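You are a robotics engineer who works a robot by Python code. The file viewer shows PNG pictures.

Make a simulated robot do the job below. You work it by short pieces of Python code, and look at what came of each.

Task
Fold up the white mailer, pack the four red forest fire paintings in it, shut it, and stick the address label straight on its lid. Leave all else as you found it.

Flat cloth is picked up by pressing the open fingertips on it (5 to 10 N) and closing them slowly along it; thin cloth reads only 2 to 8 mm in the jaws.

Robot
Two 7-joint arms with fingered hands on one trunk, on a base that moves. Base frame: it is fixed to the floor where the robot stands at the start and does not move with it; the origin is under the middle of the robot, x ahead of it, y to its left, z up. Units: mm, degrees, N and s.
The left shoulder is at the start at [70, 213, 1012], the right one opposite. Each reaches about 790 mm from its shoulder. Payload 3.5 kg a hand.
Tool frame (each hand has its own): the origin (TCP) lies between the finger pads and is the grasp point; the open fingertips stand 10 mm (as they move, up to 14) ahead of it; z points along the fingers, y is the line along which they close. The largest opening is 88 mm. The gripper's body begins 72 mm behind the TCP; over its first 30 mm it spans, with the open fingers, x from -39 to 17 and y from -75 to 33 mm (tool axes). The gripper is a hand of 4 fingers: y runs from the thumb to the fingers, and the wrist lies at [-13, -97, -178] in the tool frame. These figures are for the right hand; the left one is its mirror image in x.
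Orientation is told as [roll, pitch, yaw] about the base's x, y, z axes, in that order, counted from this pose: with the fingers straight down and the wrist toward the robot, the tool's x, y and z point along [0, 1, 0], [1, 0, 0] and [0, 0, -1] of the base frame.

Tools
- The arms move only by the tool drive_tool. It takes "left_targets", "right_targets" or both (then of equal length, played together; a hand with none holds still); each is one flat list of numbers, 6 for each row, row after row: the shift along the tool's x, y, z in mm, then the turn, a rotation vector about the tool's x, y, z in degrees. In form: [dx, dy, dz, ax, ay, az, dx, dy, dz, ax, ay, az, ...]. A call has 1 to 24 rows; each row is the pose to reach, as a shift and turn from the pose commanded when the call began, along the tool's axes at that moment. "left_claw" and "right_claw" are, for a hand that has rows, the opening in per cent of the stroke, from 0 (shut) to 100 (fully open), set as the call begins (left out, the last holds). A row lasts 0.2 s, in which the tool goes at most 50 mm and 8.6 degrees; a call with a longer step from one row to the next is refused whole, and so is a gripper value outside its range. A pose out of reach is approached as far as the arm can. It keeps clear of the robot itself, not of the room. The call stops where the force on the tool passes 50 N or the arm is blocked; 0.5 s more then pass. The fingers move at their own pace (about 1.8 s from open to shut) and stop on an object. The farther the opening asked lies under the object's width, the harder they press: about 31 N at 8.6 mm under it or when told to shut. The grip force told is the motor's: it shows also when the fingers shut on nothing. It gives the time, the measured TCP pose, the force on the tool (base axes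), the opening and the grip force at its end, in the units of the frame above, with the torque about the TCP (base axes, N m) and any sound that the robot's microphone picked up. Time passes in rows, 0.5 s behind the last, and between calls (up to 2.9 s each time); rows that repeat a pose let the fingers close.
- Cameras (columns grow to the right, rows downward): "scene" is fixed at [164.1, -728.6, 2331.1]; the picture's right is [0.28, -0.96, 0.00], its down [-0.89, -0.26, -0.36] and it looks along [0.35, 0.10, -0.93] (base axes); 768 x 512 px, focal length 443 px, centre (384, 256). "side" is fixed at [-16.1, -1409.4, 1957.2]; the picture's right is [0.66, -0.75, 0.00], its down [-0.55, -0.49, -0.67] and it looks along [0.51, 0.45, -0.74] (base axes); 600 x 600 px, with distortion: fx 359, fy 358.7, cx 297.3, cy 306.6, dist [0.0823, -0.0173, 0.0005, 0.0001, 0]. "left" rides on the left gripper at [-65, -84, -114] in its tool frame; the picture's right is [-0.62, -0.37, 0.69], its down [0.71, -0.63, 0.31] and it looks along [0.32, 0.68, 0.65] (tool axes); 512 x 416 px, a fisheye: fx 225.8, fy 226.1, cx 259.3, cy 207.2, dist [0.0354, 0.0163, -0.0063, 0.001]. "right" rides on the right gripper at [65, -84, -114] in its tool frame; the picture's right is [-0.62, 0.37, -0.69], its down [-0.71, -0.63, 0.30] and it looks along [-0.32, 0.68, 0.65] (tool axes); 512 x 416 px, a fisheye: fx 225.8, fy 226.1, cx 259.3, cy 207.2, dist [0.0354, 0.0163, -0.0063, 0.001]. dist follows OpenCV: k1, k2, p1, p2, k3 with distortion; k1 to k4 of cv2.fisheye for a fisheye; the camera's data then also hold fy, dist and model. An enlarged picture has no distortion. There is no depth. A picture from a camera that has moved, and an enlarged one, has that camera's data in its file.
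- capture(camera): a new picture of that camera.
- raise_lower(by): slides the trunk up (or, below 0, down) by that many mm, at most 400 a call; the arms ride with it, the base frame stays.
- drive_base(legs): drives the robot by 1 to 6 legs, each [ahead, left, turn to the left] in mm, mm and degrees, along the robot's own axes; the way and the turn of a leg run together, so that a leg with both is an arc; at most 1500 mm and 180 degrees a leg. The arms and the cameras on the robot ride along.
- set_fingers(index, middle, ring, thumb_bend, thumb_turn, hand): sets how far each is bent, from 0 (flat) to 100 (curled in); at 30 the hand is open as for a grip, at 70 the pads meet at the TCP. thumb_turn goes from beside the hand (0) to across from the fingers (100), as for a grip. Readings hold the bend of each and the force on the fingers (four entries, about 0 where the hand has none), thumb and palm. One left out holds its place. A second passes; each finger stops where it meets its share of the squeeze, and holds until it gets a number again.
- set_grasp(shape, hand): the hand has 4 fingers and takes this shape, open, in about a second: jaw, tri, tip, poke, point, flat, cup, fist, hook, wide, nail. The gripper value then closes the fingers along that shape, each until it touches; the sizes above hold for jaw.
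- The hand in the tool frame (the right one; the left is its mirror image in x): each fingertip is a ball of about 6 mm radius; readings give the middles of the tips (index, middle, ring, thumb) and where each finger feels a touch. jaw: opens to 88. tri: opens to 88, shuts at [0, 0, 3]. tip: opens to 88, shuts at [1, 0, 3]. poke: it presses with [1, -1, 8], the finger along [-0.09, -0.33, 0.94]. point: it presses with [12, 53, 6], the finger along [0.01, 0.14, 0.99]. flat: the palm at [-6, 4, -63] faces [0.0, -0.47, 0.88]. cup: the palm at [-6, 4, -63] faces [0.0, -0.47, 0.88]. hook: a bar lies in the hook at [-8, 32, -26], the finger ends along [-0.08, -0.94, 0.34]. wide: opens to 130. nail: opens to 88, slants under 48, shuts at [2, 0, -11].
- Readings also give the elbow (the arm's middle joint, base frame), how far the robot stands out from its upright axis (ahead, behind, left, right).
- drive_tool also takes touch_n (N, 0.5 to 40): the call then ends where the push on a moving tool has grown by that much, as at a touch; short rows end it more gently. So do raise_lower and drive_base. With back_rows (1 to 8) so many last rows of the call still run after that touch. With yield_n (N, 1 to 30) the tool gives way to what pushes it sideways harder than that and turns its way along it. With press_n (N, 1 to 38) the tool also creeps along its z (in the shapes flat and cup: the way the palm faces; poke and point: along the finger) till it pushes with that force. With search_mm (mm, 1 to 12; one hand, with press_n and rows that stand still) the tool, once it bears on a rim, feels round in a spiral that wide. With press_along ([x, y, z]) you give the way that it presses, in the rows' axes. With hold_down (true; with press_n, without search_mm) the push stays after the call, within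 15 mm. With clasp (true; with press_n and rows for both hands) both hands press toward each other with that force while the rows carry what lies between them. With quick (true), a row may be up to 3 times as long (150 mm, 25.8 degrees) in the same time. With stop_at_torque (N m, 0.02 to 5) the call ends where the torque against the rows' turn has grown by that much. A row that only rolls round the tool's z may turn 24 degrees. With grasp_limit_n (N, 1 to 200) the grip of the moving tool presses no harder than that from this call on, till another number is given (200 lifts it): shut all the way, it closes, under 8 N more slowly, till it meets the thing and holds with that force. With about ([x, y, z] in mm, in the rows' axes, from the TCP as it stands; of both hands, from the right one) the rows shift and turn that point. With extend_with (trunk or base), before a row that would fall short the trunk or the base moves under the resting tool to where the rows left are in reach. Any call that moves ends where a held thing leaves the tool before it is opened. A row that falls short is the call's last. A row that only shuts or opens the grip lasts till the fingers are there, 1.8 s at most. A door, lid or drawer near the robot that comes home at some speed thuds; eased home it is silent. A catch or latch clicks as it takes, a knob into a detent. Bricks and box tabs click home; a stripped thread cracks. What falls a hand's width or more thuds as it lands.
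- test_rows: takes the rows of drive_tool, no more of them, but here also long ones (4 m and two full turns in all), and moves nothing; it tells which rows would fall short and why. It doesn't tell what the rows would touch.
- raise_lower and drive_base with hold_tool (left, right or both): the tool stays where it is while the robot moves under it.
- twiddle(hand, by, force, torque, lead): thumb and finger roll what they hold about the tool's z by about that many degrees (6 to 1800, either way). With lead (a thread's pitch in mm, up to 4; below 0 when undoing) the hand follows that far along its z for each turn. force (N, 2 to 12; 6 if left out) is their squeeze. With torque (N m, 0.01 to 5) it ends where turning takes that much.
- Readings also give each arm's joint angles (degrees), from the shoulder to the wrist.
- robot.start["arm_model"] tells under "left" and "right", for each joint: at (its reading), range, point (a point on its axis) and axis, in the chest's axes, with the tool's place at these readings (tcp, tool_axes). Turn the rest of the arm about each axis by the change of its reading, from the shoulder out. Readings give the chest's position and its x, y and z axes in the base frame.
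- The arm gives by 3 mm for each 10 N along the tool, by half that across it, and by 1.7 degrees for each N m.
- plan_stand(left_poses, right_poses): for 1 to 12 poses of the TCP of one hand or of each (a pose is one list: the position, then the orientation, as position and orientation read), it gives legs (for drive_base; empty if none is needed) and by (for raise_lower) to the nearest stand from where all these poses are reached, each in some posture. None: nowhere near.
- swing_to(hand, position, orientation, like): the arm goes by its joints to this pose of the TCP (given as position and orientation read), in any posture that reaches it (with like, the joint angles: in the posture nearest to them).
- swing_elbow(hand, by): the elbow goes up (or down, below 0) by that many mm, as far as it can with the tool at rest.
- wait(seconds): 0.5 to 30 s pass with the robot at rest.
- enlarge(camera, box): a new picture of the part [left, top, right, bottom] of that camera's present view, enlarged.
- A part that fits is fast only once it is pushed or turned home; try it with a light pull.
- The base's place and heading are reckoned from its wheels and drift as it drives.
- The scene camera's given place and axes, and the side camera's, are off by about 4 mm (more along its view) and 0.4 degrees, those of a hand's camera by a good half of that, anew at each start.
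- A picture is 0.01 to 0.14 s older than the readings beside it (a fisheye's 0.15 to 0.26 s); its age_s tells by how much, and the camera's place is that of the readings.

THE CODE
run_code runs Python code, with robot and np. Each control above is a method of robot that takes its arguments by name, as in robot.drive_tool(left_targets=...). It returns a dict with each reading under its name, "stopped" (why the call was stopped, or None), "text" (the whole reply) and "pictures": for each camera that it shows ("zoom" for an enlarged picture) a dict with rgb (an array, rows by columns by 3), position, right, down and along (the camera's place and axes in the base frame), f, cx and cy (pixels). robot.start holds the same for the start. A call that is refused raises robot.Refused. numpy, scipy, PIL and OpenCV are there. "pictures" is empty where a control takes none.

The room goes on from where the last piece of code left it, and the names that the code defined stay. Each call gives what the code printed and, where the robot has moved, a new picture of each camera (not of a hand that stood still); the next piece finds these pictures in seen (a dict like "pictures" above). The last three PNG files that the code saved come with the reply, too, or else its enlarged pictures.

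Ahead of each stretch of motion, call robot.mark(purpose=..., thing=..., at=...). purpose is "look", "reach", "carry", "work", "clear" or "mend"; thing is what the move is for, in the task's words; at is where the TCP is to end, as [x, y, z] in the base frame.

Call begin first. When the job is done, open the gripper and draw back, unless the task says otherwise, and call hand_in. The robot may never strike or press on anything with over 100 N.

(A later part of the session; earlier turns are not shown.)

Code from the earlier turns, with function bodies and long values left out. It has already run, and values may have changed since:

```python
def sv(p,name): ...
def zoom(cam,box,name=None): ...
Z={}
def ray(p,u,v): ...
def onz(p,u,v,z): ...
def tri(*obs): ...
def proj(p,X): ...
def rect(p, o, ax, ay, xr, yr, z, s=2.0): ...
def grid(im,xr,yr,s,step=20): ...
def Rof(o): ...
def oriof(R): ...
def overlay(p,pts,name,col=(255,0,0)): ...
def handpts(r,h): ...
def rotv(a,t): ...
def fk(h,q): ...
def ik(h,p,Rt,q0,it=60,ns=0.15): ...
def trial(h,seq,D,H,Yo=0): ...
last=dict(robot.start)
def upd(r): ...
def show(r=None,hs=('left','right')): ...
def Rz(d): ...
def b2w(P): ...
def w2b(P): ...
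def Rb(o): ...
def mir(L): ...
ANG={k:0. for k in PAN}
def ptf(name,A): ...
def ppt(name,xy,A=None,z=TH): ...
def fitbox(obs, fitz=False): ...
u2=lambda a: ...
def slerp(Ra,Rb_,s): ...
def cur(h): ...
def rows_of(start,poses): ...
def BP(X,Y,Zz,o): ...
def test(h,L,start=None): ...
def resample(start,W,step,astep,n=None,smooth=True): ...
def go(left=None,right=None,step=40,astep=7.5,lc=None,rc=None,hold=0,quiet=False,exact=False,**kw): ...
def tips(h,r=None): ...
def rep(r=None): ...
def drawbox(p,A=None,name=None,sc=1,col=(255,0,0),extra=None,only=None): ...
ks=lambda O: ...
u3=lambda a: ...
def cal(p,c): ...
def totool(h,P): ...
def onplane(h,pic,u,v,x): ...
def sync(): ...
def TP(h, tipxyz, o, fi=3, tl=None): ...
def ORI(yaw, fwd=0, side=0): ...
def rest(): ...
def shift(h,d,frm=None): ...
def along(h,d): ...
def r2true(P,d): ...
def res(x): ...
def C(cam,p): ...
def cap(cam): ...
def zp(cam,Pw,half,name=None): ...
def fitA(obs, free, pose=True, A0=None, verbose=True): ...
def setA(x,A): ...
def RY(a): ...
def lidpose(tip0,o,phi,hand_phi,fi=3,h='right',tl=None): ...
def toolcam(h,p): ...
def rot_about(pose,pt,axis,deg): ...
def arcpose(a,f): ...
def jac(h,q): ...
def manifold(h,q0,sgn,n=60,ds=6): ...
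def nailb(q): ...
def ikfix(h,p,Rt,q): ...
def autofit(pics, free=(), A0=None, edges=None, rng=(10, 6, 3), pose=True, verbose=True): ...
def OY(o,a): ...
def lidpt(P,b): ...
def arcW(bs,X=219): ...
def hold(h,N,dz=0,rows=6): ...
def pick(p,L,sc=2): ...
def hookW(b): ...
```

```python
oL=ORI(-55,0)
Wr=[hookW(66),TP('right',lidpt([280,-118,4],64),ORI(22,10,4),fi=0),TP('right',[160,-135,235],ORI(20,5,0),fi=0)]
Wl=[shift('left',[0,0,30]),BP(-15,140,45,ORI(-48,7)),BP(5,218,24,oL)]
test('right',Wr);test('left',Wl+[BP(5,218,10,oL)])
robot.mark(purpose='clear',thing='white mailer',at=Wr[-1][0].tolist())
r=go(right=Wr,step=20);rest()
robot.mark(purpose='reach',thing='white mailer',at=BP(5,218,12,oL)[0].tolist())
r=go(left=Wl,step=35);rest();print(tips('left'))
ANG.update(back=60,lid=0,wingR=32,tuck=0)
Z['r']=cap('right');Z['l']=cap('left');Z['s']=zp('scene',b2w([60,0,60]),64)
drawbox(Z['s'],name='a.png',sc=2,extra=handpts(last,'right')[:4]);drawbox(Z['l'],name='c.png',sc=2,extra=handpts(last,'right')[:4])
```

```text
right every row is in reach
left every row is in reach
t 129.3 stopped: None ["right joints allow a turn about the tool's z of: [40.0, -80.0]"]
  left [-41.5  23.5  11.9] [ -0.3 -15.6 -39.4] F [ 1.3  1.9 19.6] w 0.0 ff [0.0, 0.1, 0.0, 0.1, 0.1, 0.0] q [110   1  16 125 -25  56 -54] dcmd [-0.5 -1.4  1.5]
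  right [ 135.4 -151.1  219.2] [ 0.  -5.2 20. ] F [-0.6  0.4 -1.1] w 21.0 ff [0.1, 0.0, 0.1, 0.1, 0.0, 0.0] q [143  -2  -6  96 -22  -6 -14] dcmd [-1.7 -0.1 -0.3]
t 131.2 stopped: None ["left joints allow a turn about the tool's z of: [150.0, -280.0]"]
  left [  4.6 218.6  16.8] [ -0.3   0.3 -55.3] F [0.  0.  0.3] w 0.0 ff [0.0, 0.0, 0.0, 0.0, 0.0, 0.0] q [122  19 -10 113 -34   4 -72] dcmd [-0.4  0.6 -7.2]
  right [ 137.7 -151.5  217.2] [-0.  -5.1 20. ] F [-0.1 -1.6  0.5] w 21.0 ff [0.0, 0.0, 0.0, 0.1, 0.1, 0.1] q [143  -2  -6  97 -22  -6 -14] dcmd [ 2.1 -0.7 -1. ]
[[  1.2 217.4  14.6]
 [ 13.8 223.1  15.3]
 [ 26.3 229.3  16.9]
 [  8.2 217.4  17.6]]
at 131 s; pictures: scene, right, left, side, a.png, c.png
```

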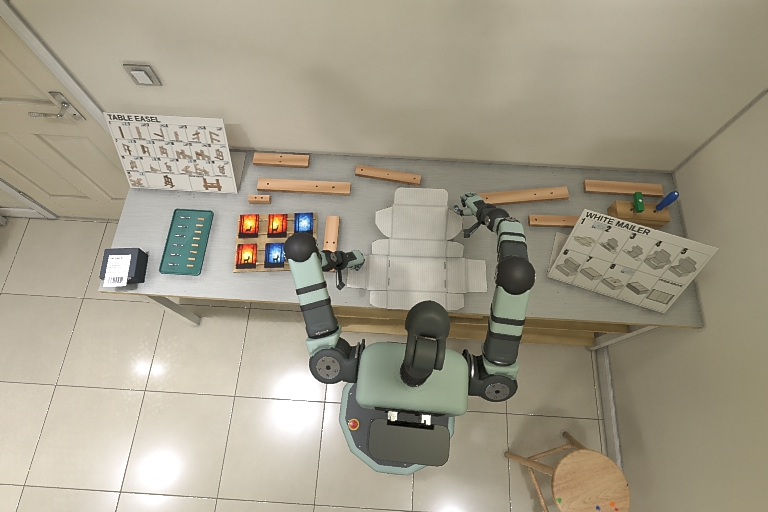

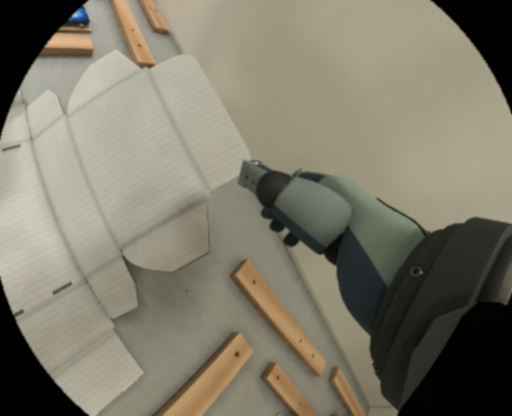

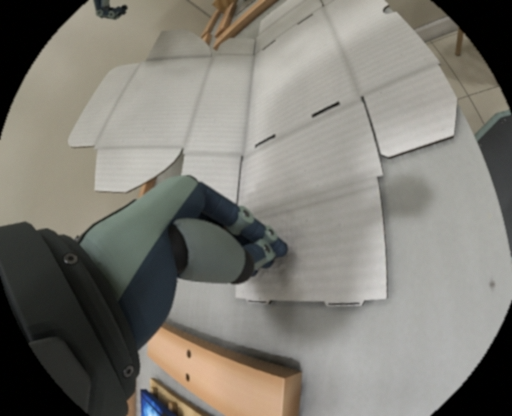

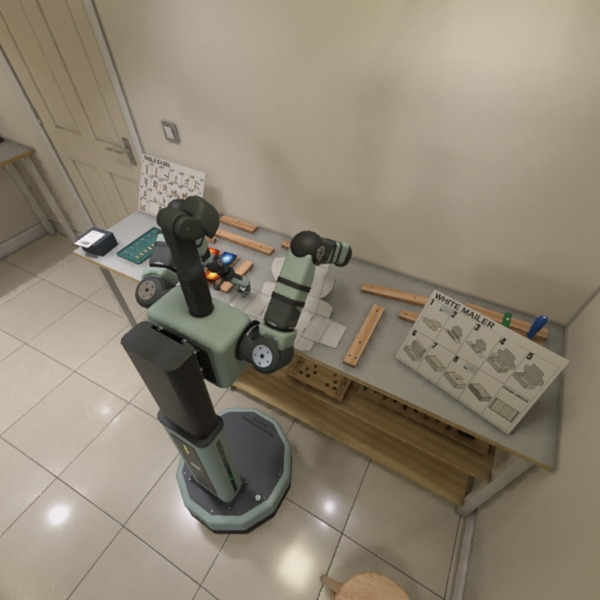

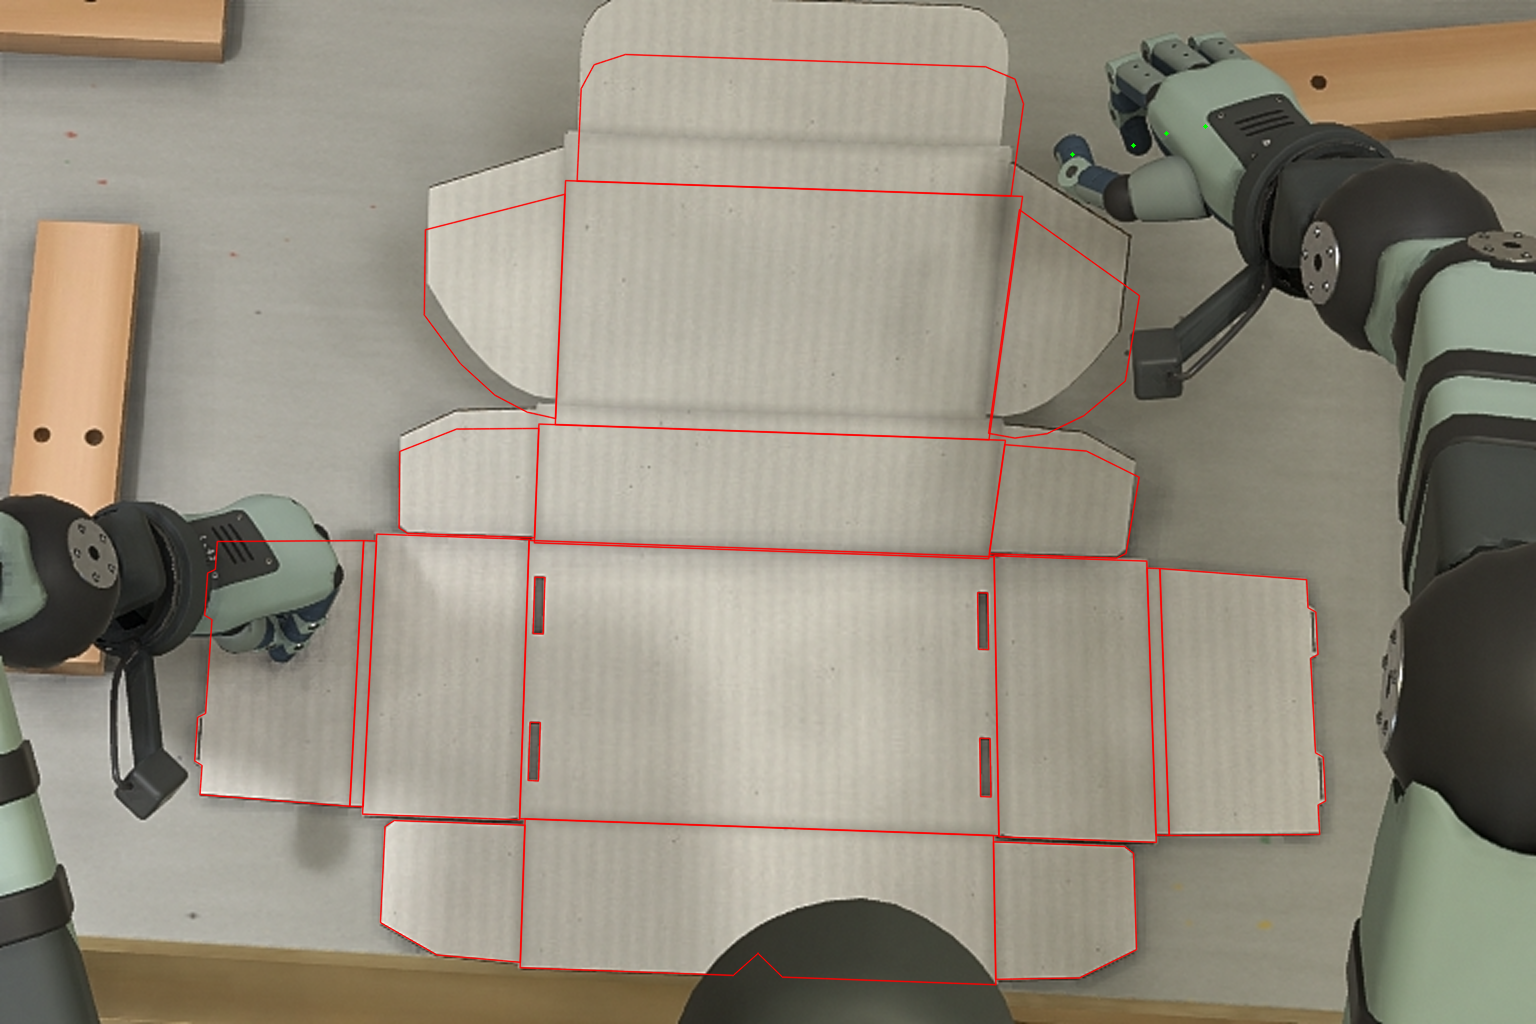

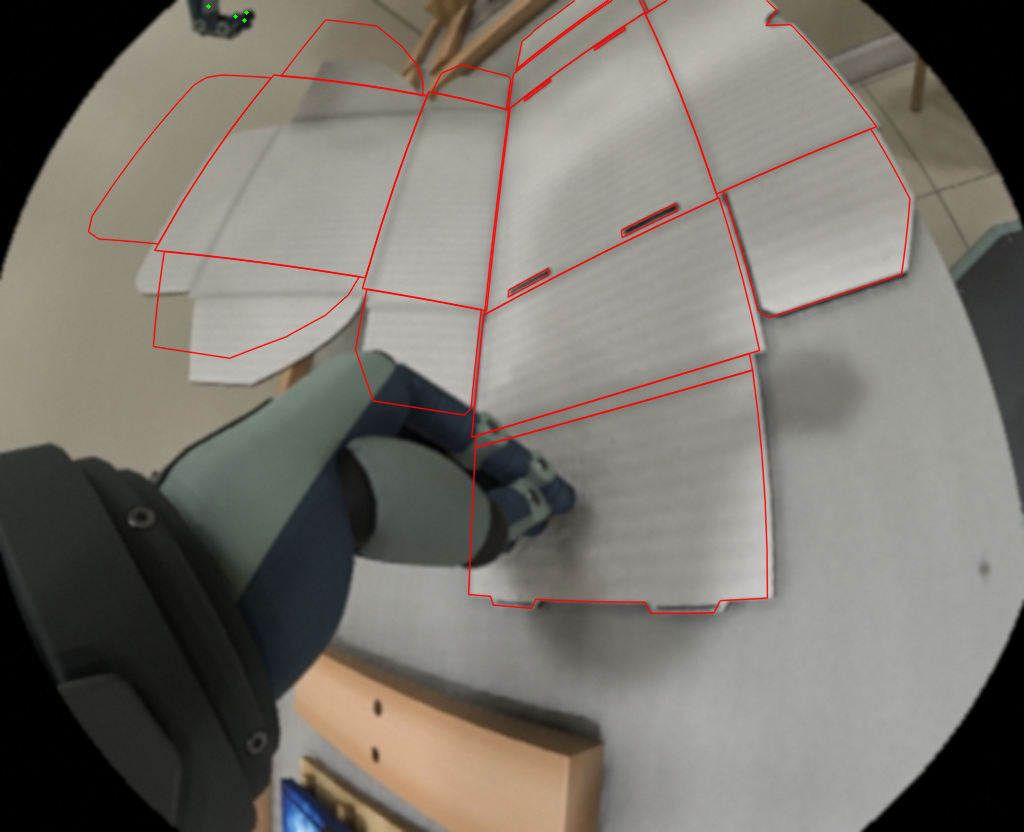

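```python
ob=pick(Z['s'],[(1131,236,'wingR',(241.5,-159.5)),(1120,331,'wingR',(196,-159.5)),(1011,146,'lid',(269.5,-99)),(566,131,'lid',(269.5,99)),(429,188,'wingL',(241.5,159.5)),(427,283,'wingL',(196,159.5)),(400,436,'beL',(119,170)),(457,410,'beL',(133,144)),(1082,432,'beR',(133,-144))])+pick(Z['l'],[(190,381,'wingL',(241.5,159.5)),(252,384,'wingL',(196,159.5))])
x,A=fitA(ob,['back','lid','wingR'],pose=False);ANG.update(A)
```

```text
pose [ 712.5 -724.5   13.6] angles {'back': 44.8, 'lid': 2.1, 'wingR': 30.4} 
res [-0.3 -0.6 -0.3 -0.3  0.   0.5 -0.   0.4 -0.1 -0.6 -0.1 -0.7  0.3  0.   0.2 -0.  -0.2 -0.2 -1.1  0.1 -0.6  0.5]
at 131 s; pictures: none, as the robot has not moved
```

```python
robot.mark(purpose='work',thing='white mailer',at=BP(5,218,12,oL)[0].tolist())
r=hold('left',25,-4)
r=upd(robot.set_grasp(shape='tip',hand='right'));rest();print(last['right_fingertips'],last['right_width'])
def swW(b,X=232,Y=-110):
    s=np.clip((b-47)/70,0,1);s2=np.clip((b-70)/80,0,1)
    return TP('right',lidpt([X,Y,0],b),ORI(15+62*s2,-26*(1-s),0),fi=0)
pre=[swW(50,285),swW(40,275),swW(40,234)]
test('right',pre+[swW(b) for b in range(47,176,8)])
robot.mark(purpose='reach',thing='white mailer',at=pre[-1][0].tolist())
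r=go(right=pre[:2],step=25);rest();print(tips('right'))
Z['r']=cap('right');drawbox(Z['r'],name='b.png',sc=2,extra=handpts(last,'right')[:4])
Z['l']=zp('left',handpts(last,'right')[0],45);drawbox(Z['l'],name='c.png',sc=1.5,extra=handpts(last,'right')[:4])
```

```text
t 132.5 stopped: None ["left joints allow a turn about the tool's z of: [150.0, -280.0]"]
  left [  4.8 215.9  12.1] [  0.    0.1 -55.3] F [-2.4  3.8 26.6] w 0.0 ff [0.1, 0.1, 0.1, 0.0, 0.0, 0.0] q [120  19  -9 111 -34   4 -72] dcmd [0. 0. 0.]
  right [ 135.8 -152.4  216.1] [-0.1 -5.5 19.9] F [0.7 0.9 0.4] w 20.8 ff [0.0, 0.0, 0.0, 0.0, 0.1, 0.0] q [142  -2  -6  96 -22  -6 -14] dcmd [-1.  -1.9 -2.2]
[[-0.5, 47.0, 2.7], [-8.4, -1.3, -36.5], [-21.8, -5.4, -44.5], [2.6, -47.4, 1.6]] 76.6
right every row is in reach
t 135.4 stopped: None ["right joints allow a turn about the tool's z of: [40.0, -10.0]"]
  left [  4.8 215.9  12.1] [  0.1   0.1 -55.3] F [-1.4  2.2 23.3] w 0.0 ff [0.1, 0.0, 0.0, 0.0, 0.0, 0.0] q [120  19  -9 111 -34   4 -72] dcmd [-1.2 -0.2  1.1]
  right [ 186.6 -121.   157.4] [ 0.1 25.9 15.1] F [-0.7 -0.  -0.7] w 77.8 ff [0.1, 0.0, 0.0, 0.0, 0.1, 0.0] q [107  -7   0  32 -11 -64  -1] dcmd [-0.6 -0.9  0.5]
[[ 228.6 -107.5  134.3]
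 [ 202.3 -121.8  193.3]
 [ 206.9 -134.9  201.3]
 [ 143.9 -130.1  178.2]]
at 136 s; pictures: scene, right, left, side, b.png, c.png
```

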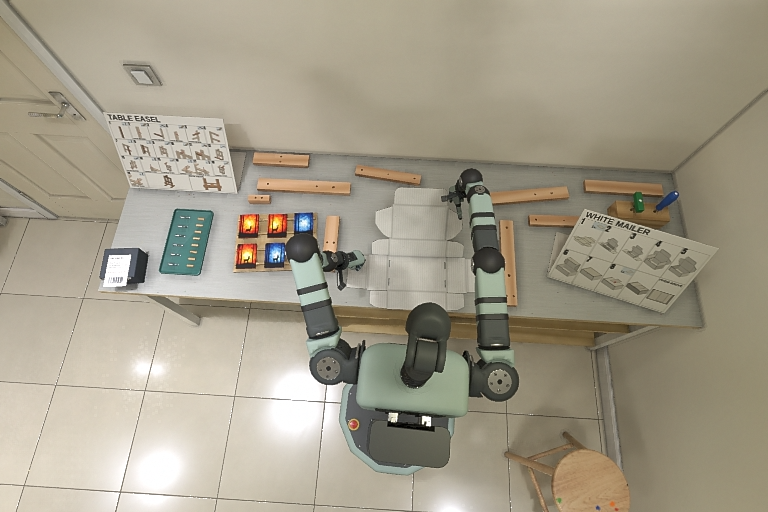

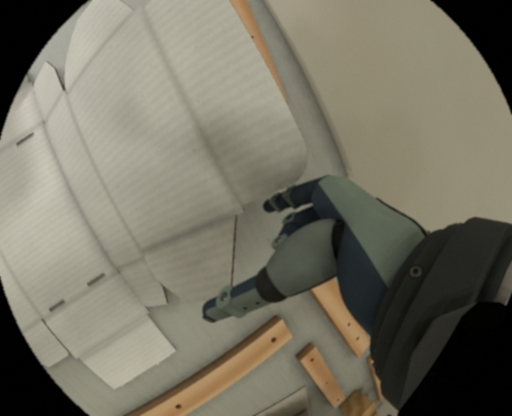

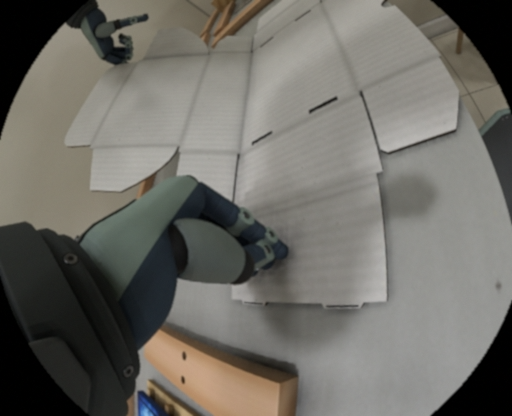

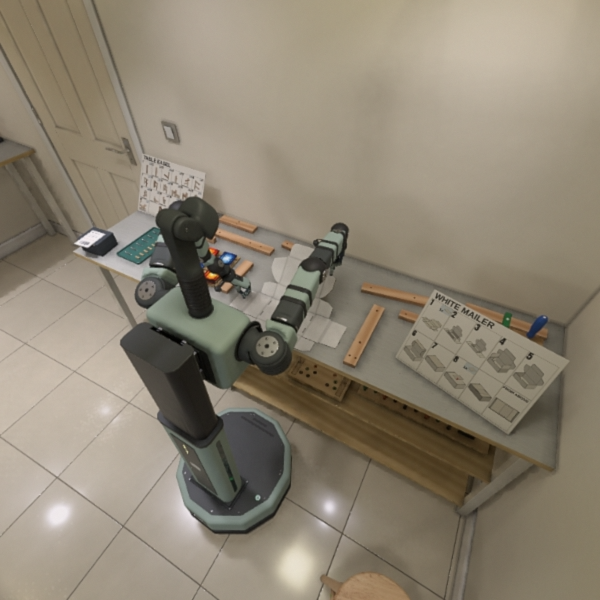

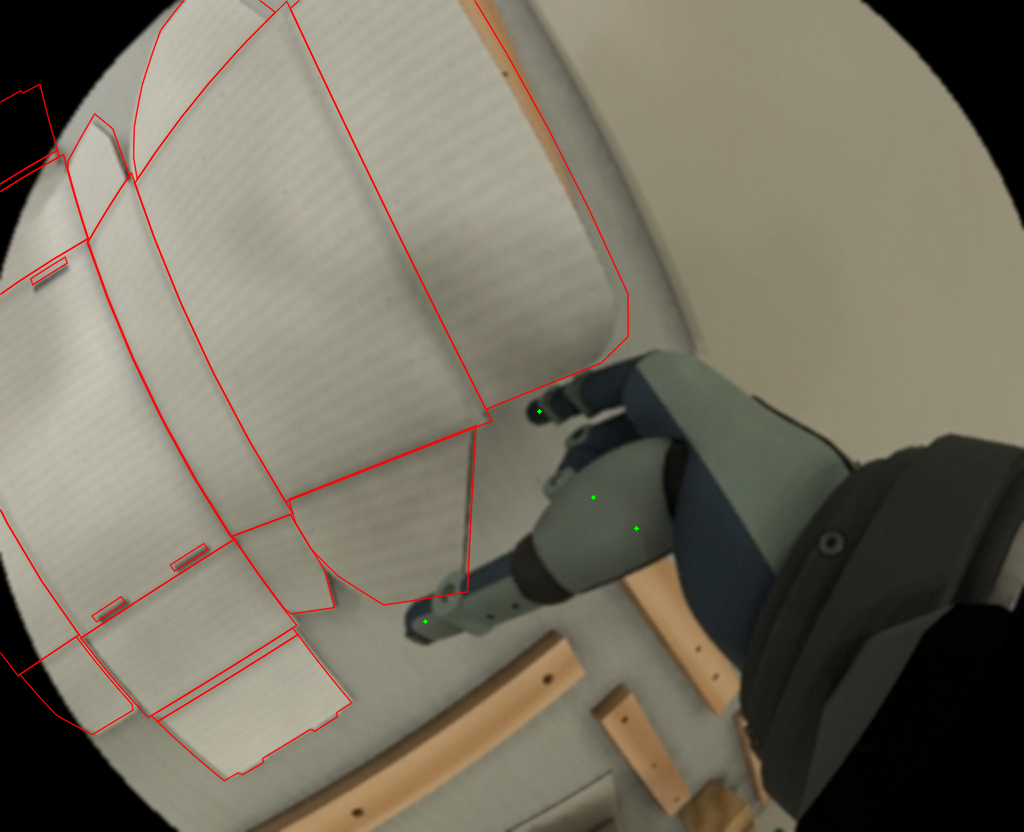

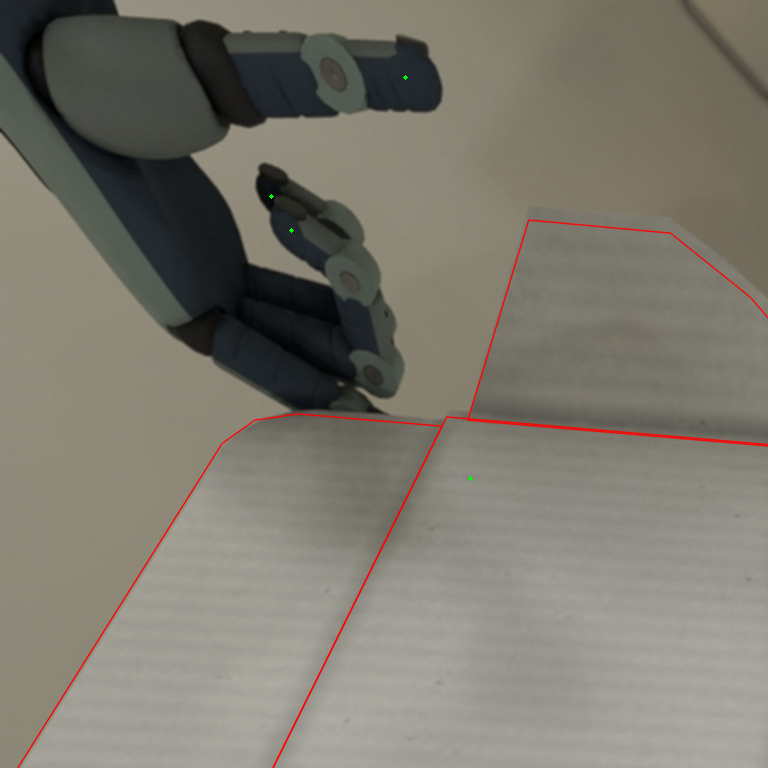

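```python
robot.mark(purpose='work',thing='white mailer',at=swW(168)[0].tolist())
def swW(b,X=231,Y=-111):
    s=np.clip((b-47)/70,0,1);s2=np.clip((b-70)/80,0,1)
    return TP('right',lidpt([X,Y,0],b),ORI(15+62*s2,-26*(1-s),0),fi=0)
W=[swW(40,260),swW(41,245),swW(43,235)]+[swW(b) for b in np.linspace(47,130,21)]
r=go(right=W,exact=True);rest();print(tips('right')[0])
ANG.update(back=122,lid=12,wingR=40)
Z['r']=cap('right');Z['l']=cap('left');Z['s']=zp('scene',b2w([0,0,60]),60)
drawbox(Z['s'],name='a.png',sc=2,extra=handpts(last,'right')[:4]);drawbox(Z['l'],name='c.png',sc=2,extra=handpts(last,'right')[:4])
```

```text
t 142.0 stopped: None ["right joints allow a turn about the tool's z of: [50.0, -120.0]"]
  left [  5.  215.7  12.1] [  0.1   0.1 -55.3] F [-1.6  2.2 23.4] w 0.0 ff [0.0, 0.0, 0.1, 0.0, 0.0, 0.0] q [120  19  -9 111 -34   4 -72] dcmd [-1.  -0.4  1.1]
  right [ -62.  -154.8  130.5] [-0.1  0.2 61.1] F [ 1.4 -0.5  0.1] w 76.6 ff [1.0, 0.0, 0.0, 0.0, 0.0, 0.0] q [143   6 -16 127 -42  -7 -72] dcmd [-0.9 -1.3  1.1]
[ -42.5 -119.8  126.3]
at 143 s; pictures: scene, right, side, a.png, c.png
```

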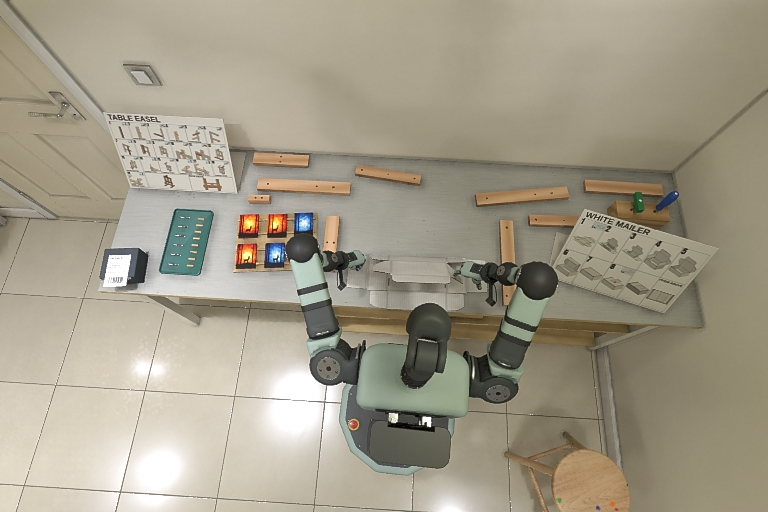

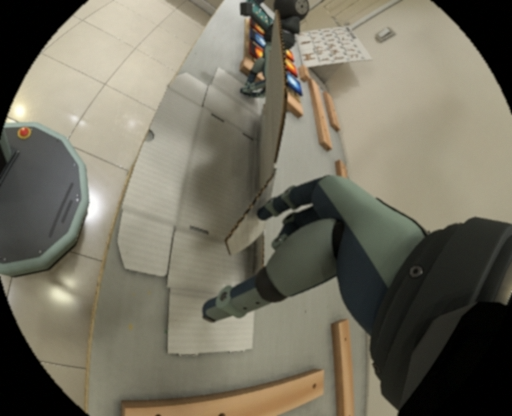

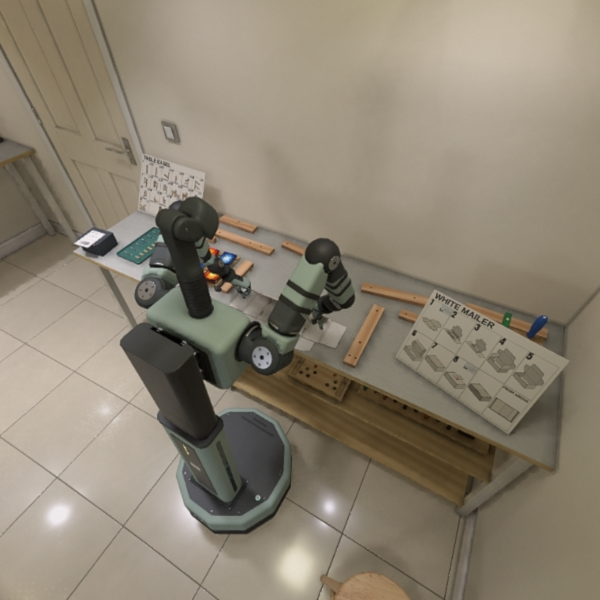

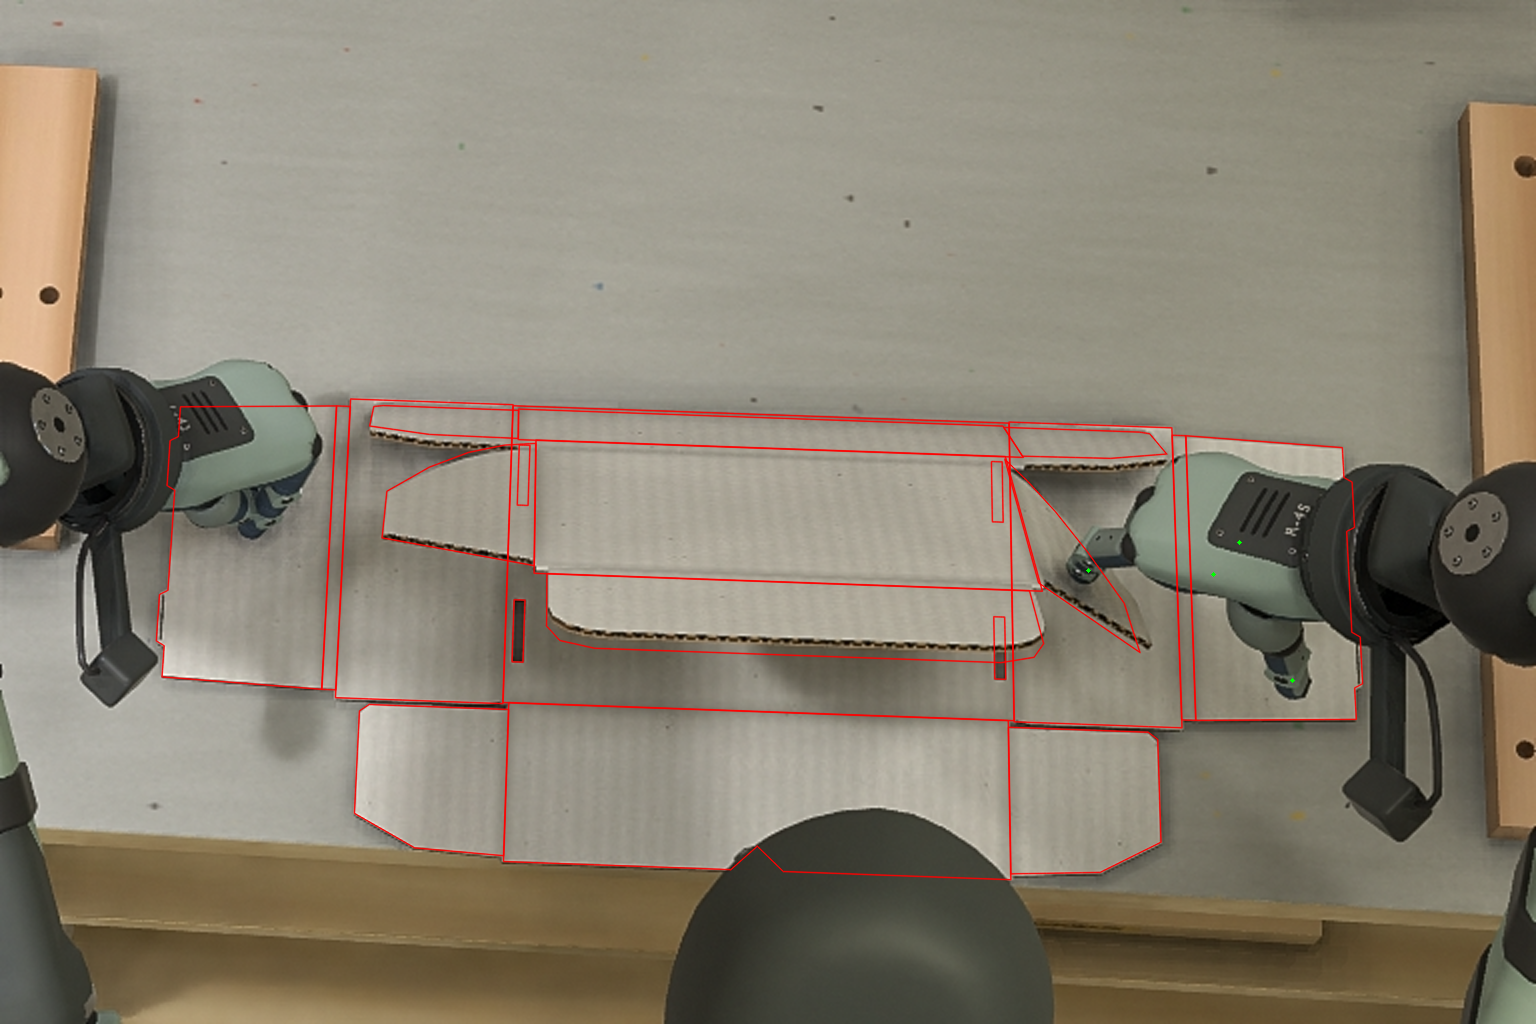

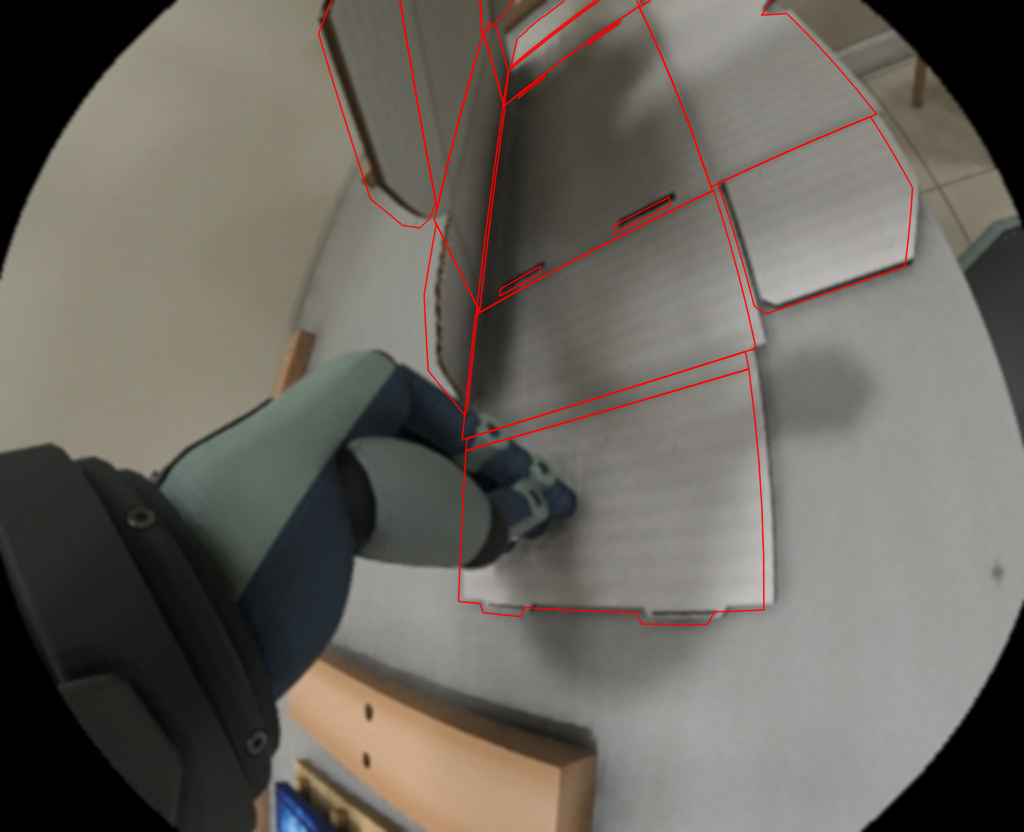

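```python
print(last['right_fingertips'])
W=[swW(b,231-3*min(1,(b-130)/30),-119+9*min(1,(b-130)/24)) for b in np.linspace(133,167,13)]
r=go(right=W,exact=True);rest();print(tips('right')[0],last['right_fingertips'][0])
ANG.update(back=163,lid=7,wingR=35)
Z['r']=cap('right');Z['l']=cap('left');Z['s']=zp('scene',b2w([-20,0,30]),60)
drawbox(Z['r'],name='a.png',sc=2,extra=handpts(last,'right')[:4]);drawbox(Z['l'],name='c.png',sc=2,extra=handpts(last,'right')[:4])
```

```text
[[-0.4, 39.2, 3.3], [-7.4, -3.5, -38.1], [-21.2, -6.0, -45.7], [-0.2, -49.5, 1.2]]
t 147.8 stopped: None ["right joints allow a turn about the tool's z of: [60.0, -90.0]"]
  left [  6.7 214.5  11.3] [  0.4   0.  -55.2] F [-0.1  3.7 24.2] w 0.0 ff [0.0, 0.1, 0.1, 0.0, 0.0, 0.1] q [120  19  -9 111 -34   4 -72] dcmd [ 0.4 -1.3  0.3]
  right [ -96.6 -149.6   43.8] [-0.4 -0.8 77.1] F [ 2.6 -5.6  9.4] w 70.3 ff [9.8, 0.0, 0.1, 0.0, 0.1, 0.0] q [126   9 -15 124 -45  -5 -94] dcmd [ 2.1 -1.5  2.4]
[ -90.1 -115.9   41.9] [0.2, 33.7, 4.1]
at 149 s; pictures: scene, right, side, a.png, c.png
```

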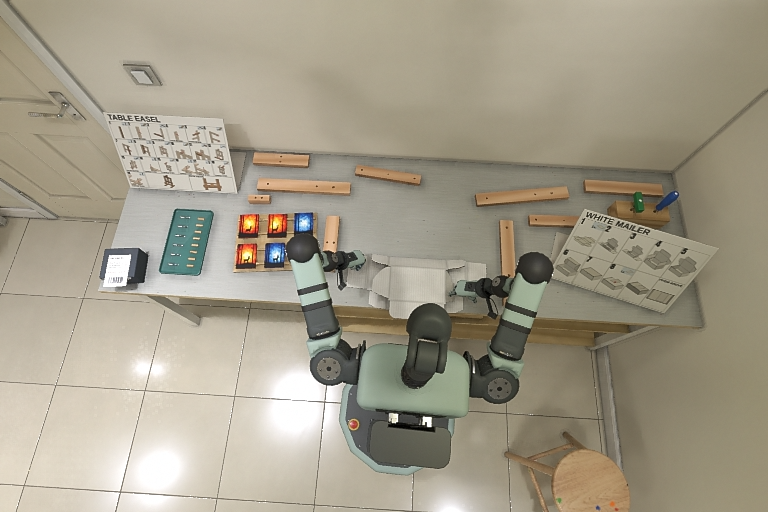

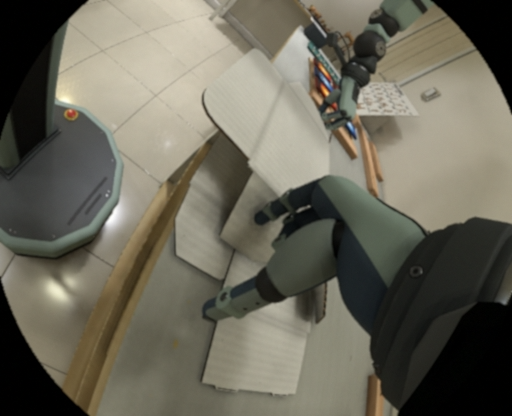

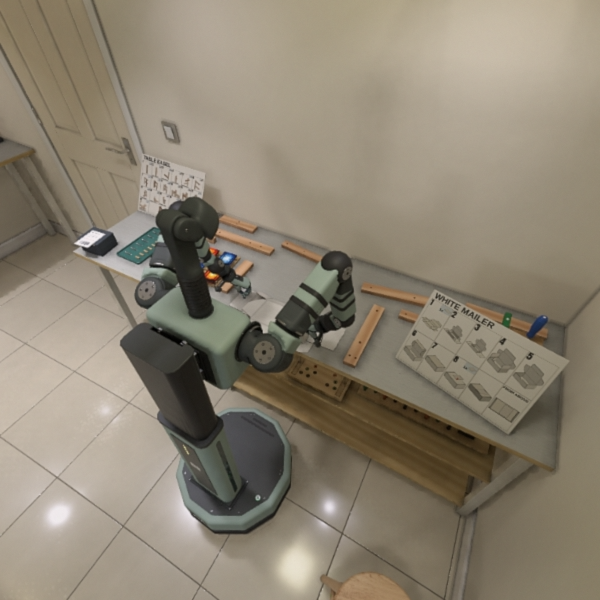

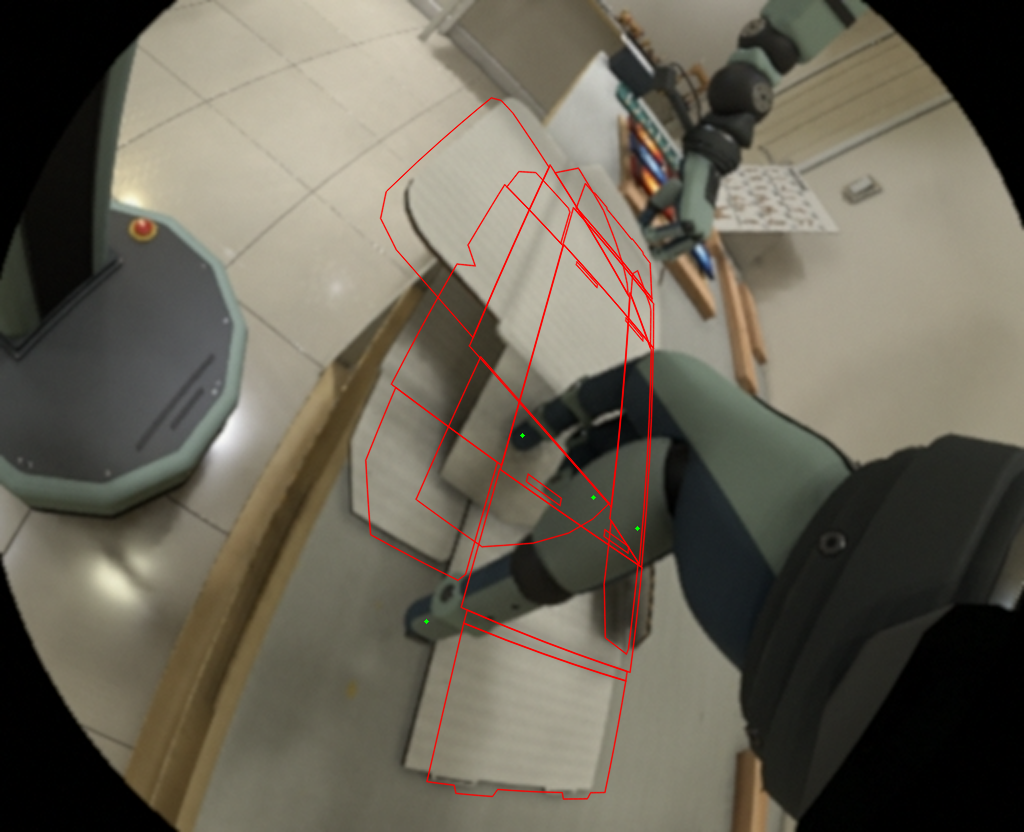

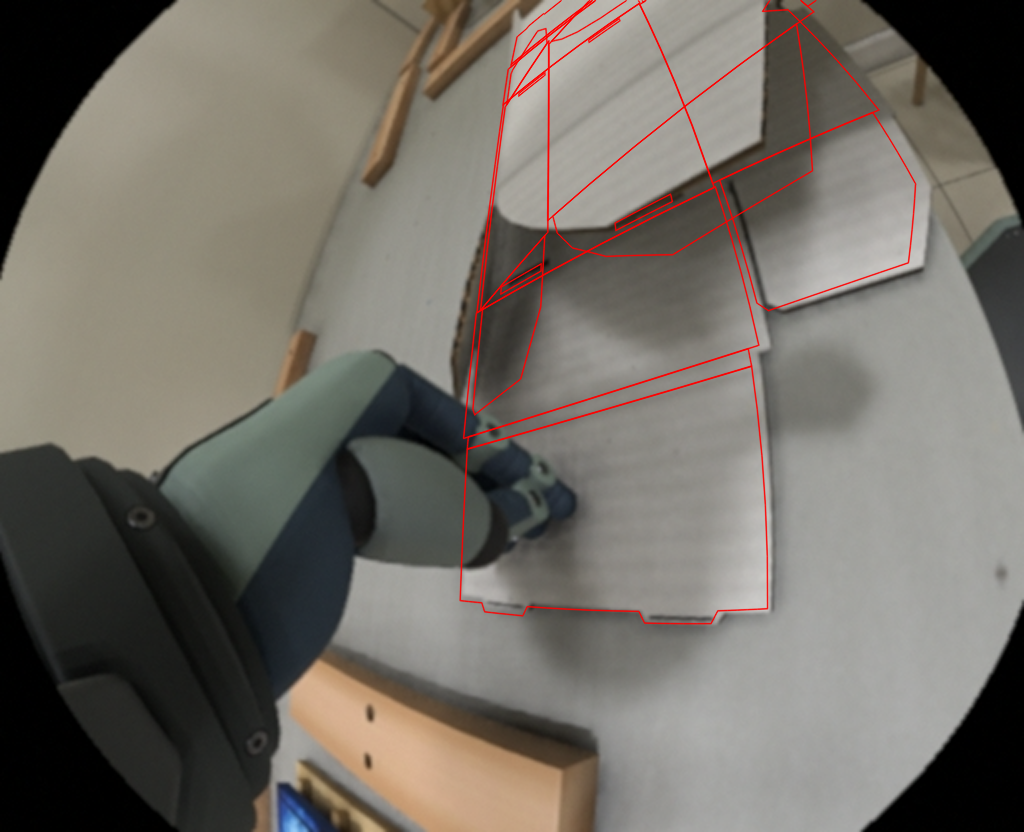

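```python
Z['s']=zp('scene',b2w([0,0,30]),62,'s.png')
Z['d']=zp('side',b2w([0,0,30]),62,'d.png')
Z['r']=cap('right');Z['l']=cap('left')
from PIL import Image
im=np.hstack([Z['l']['rgb'],Z['r']['rgb']]);Image.fromarray(im).resize((2048,832),Image.LANCZOS).save('h.png')
print(Z['s']['rgb'].shape,Z['d']['rgb'].shape)
```

```text
(512, 768, 3) (600, 600, 3)
at 152 s; pictures: s.png, d.png
```

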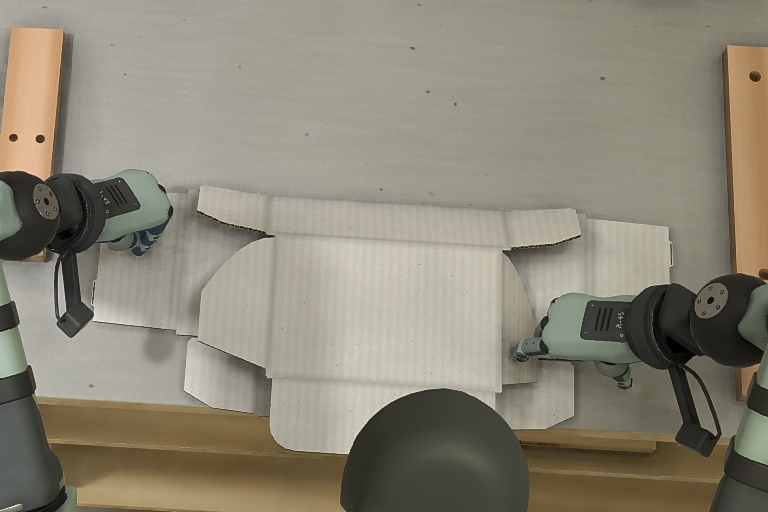

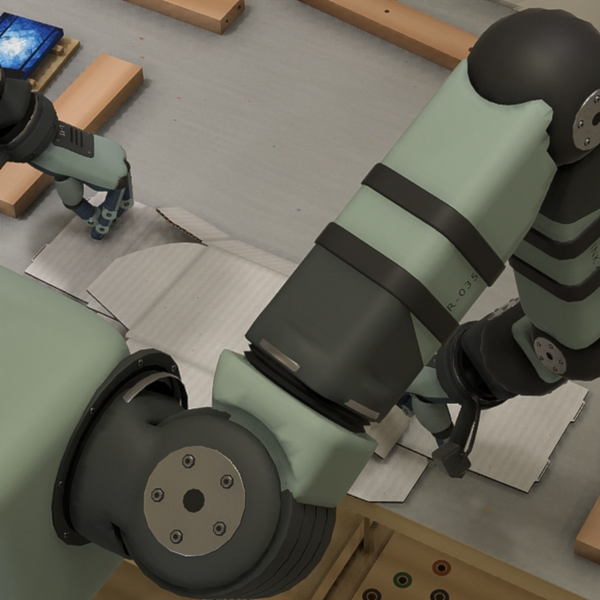

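View /tmp/h.png

```text
The path /tmp/h.png does not exist. Please provide a valid path.
```

```python
import os;print(os.getcwd())
Image.fromarray(Z['l']['rgb']).resize((1024,832),Image.LANCZOS).save('l.png')
Image.fromarray(Z['r']['rgb']).resize((1024,832),Image.LANCZOS).save('r.png')
A=dict(ANG);A.update(back=135,lid=45,wingR=45)
drawbox(Z['s'],A,'s.png',2)
```

```text
/workdir/runs/start0
at 152 s; pictures: l.png, r.png, s.png
```

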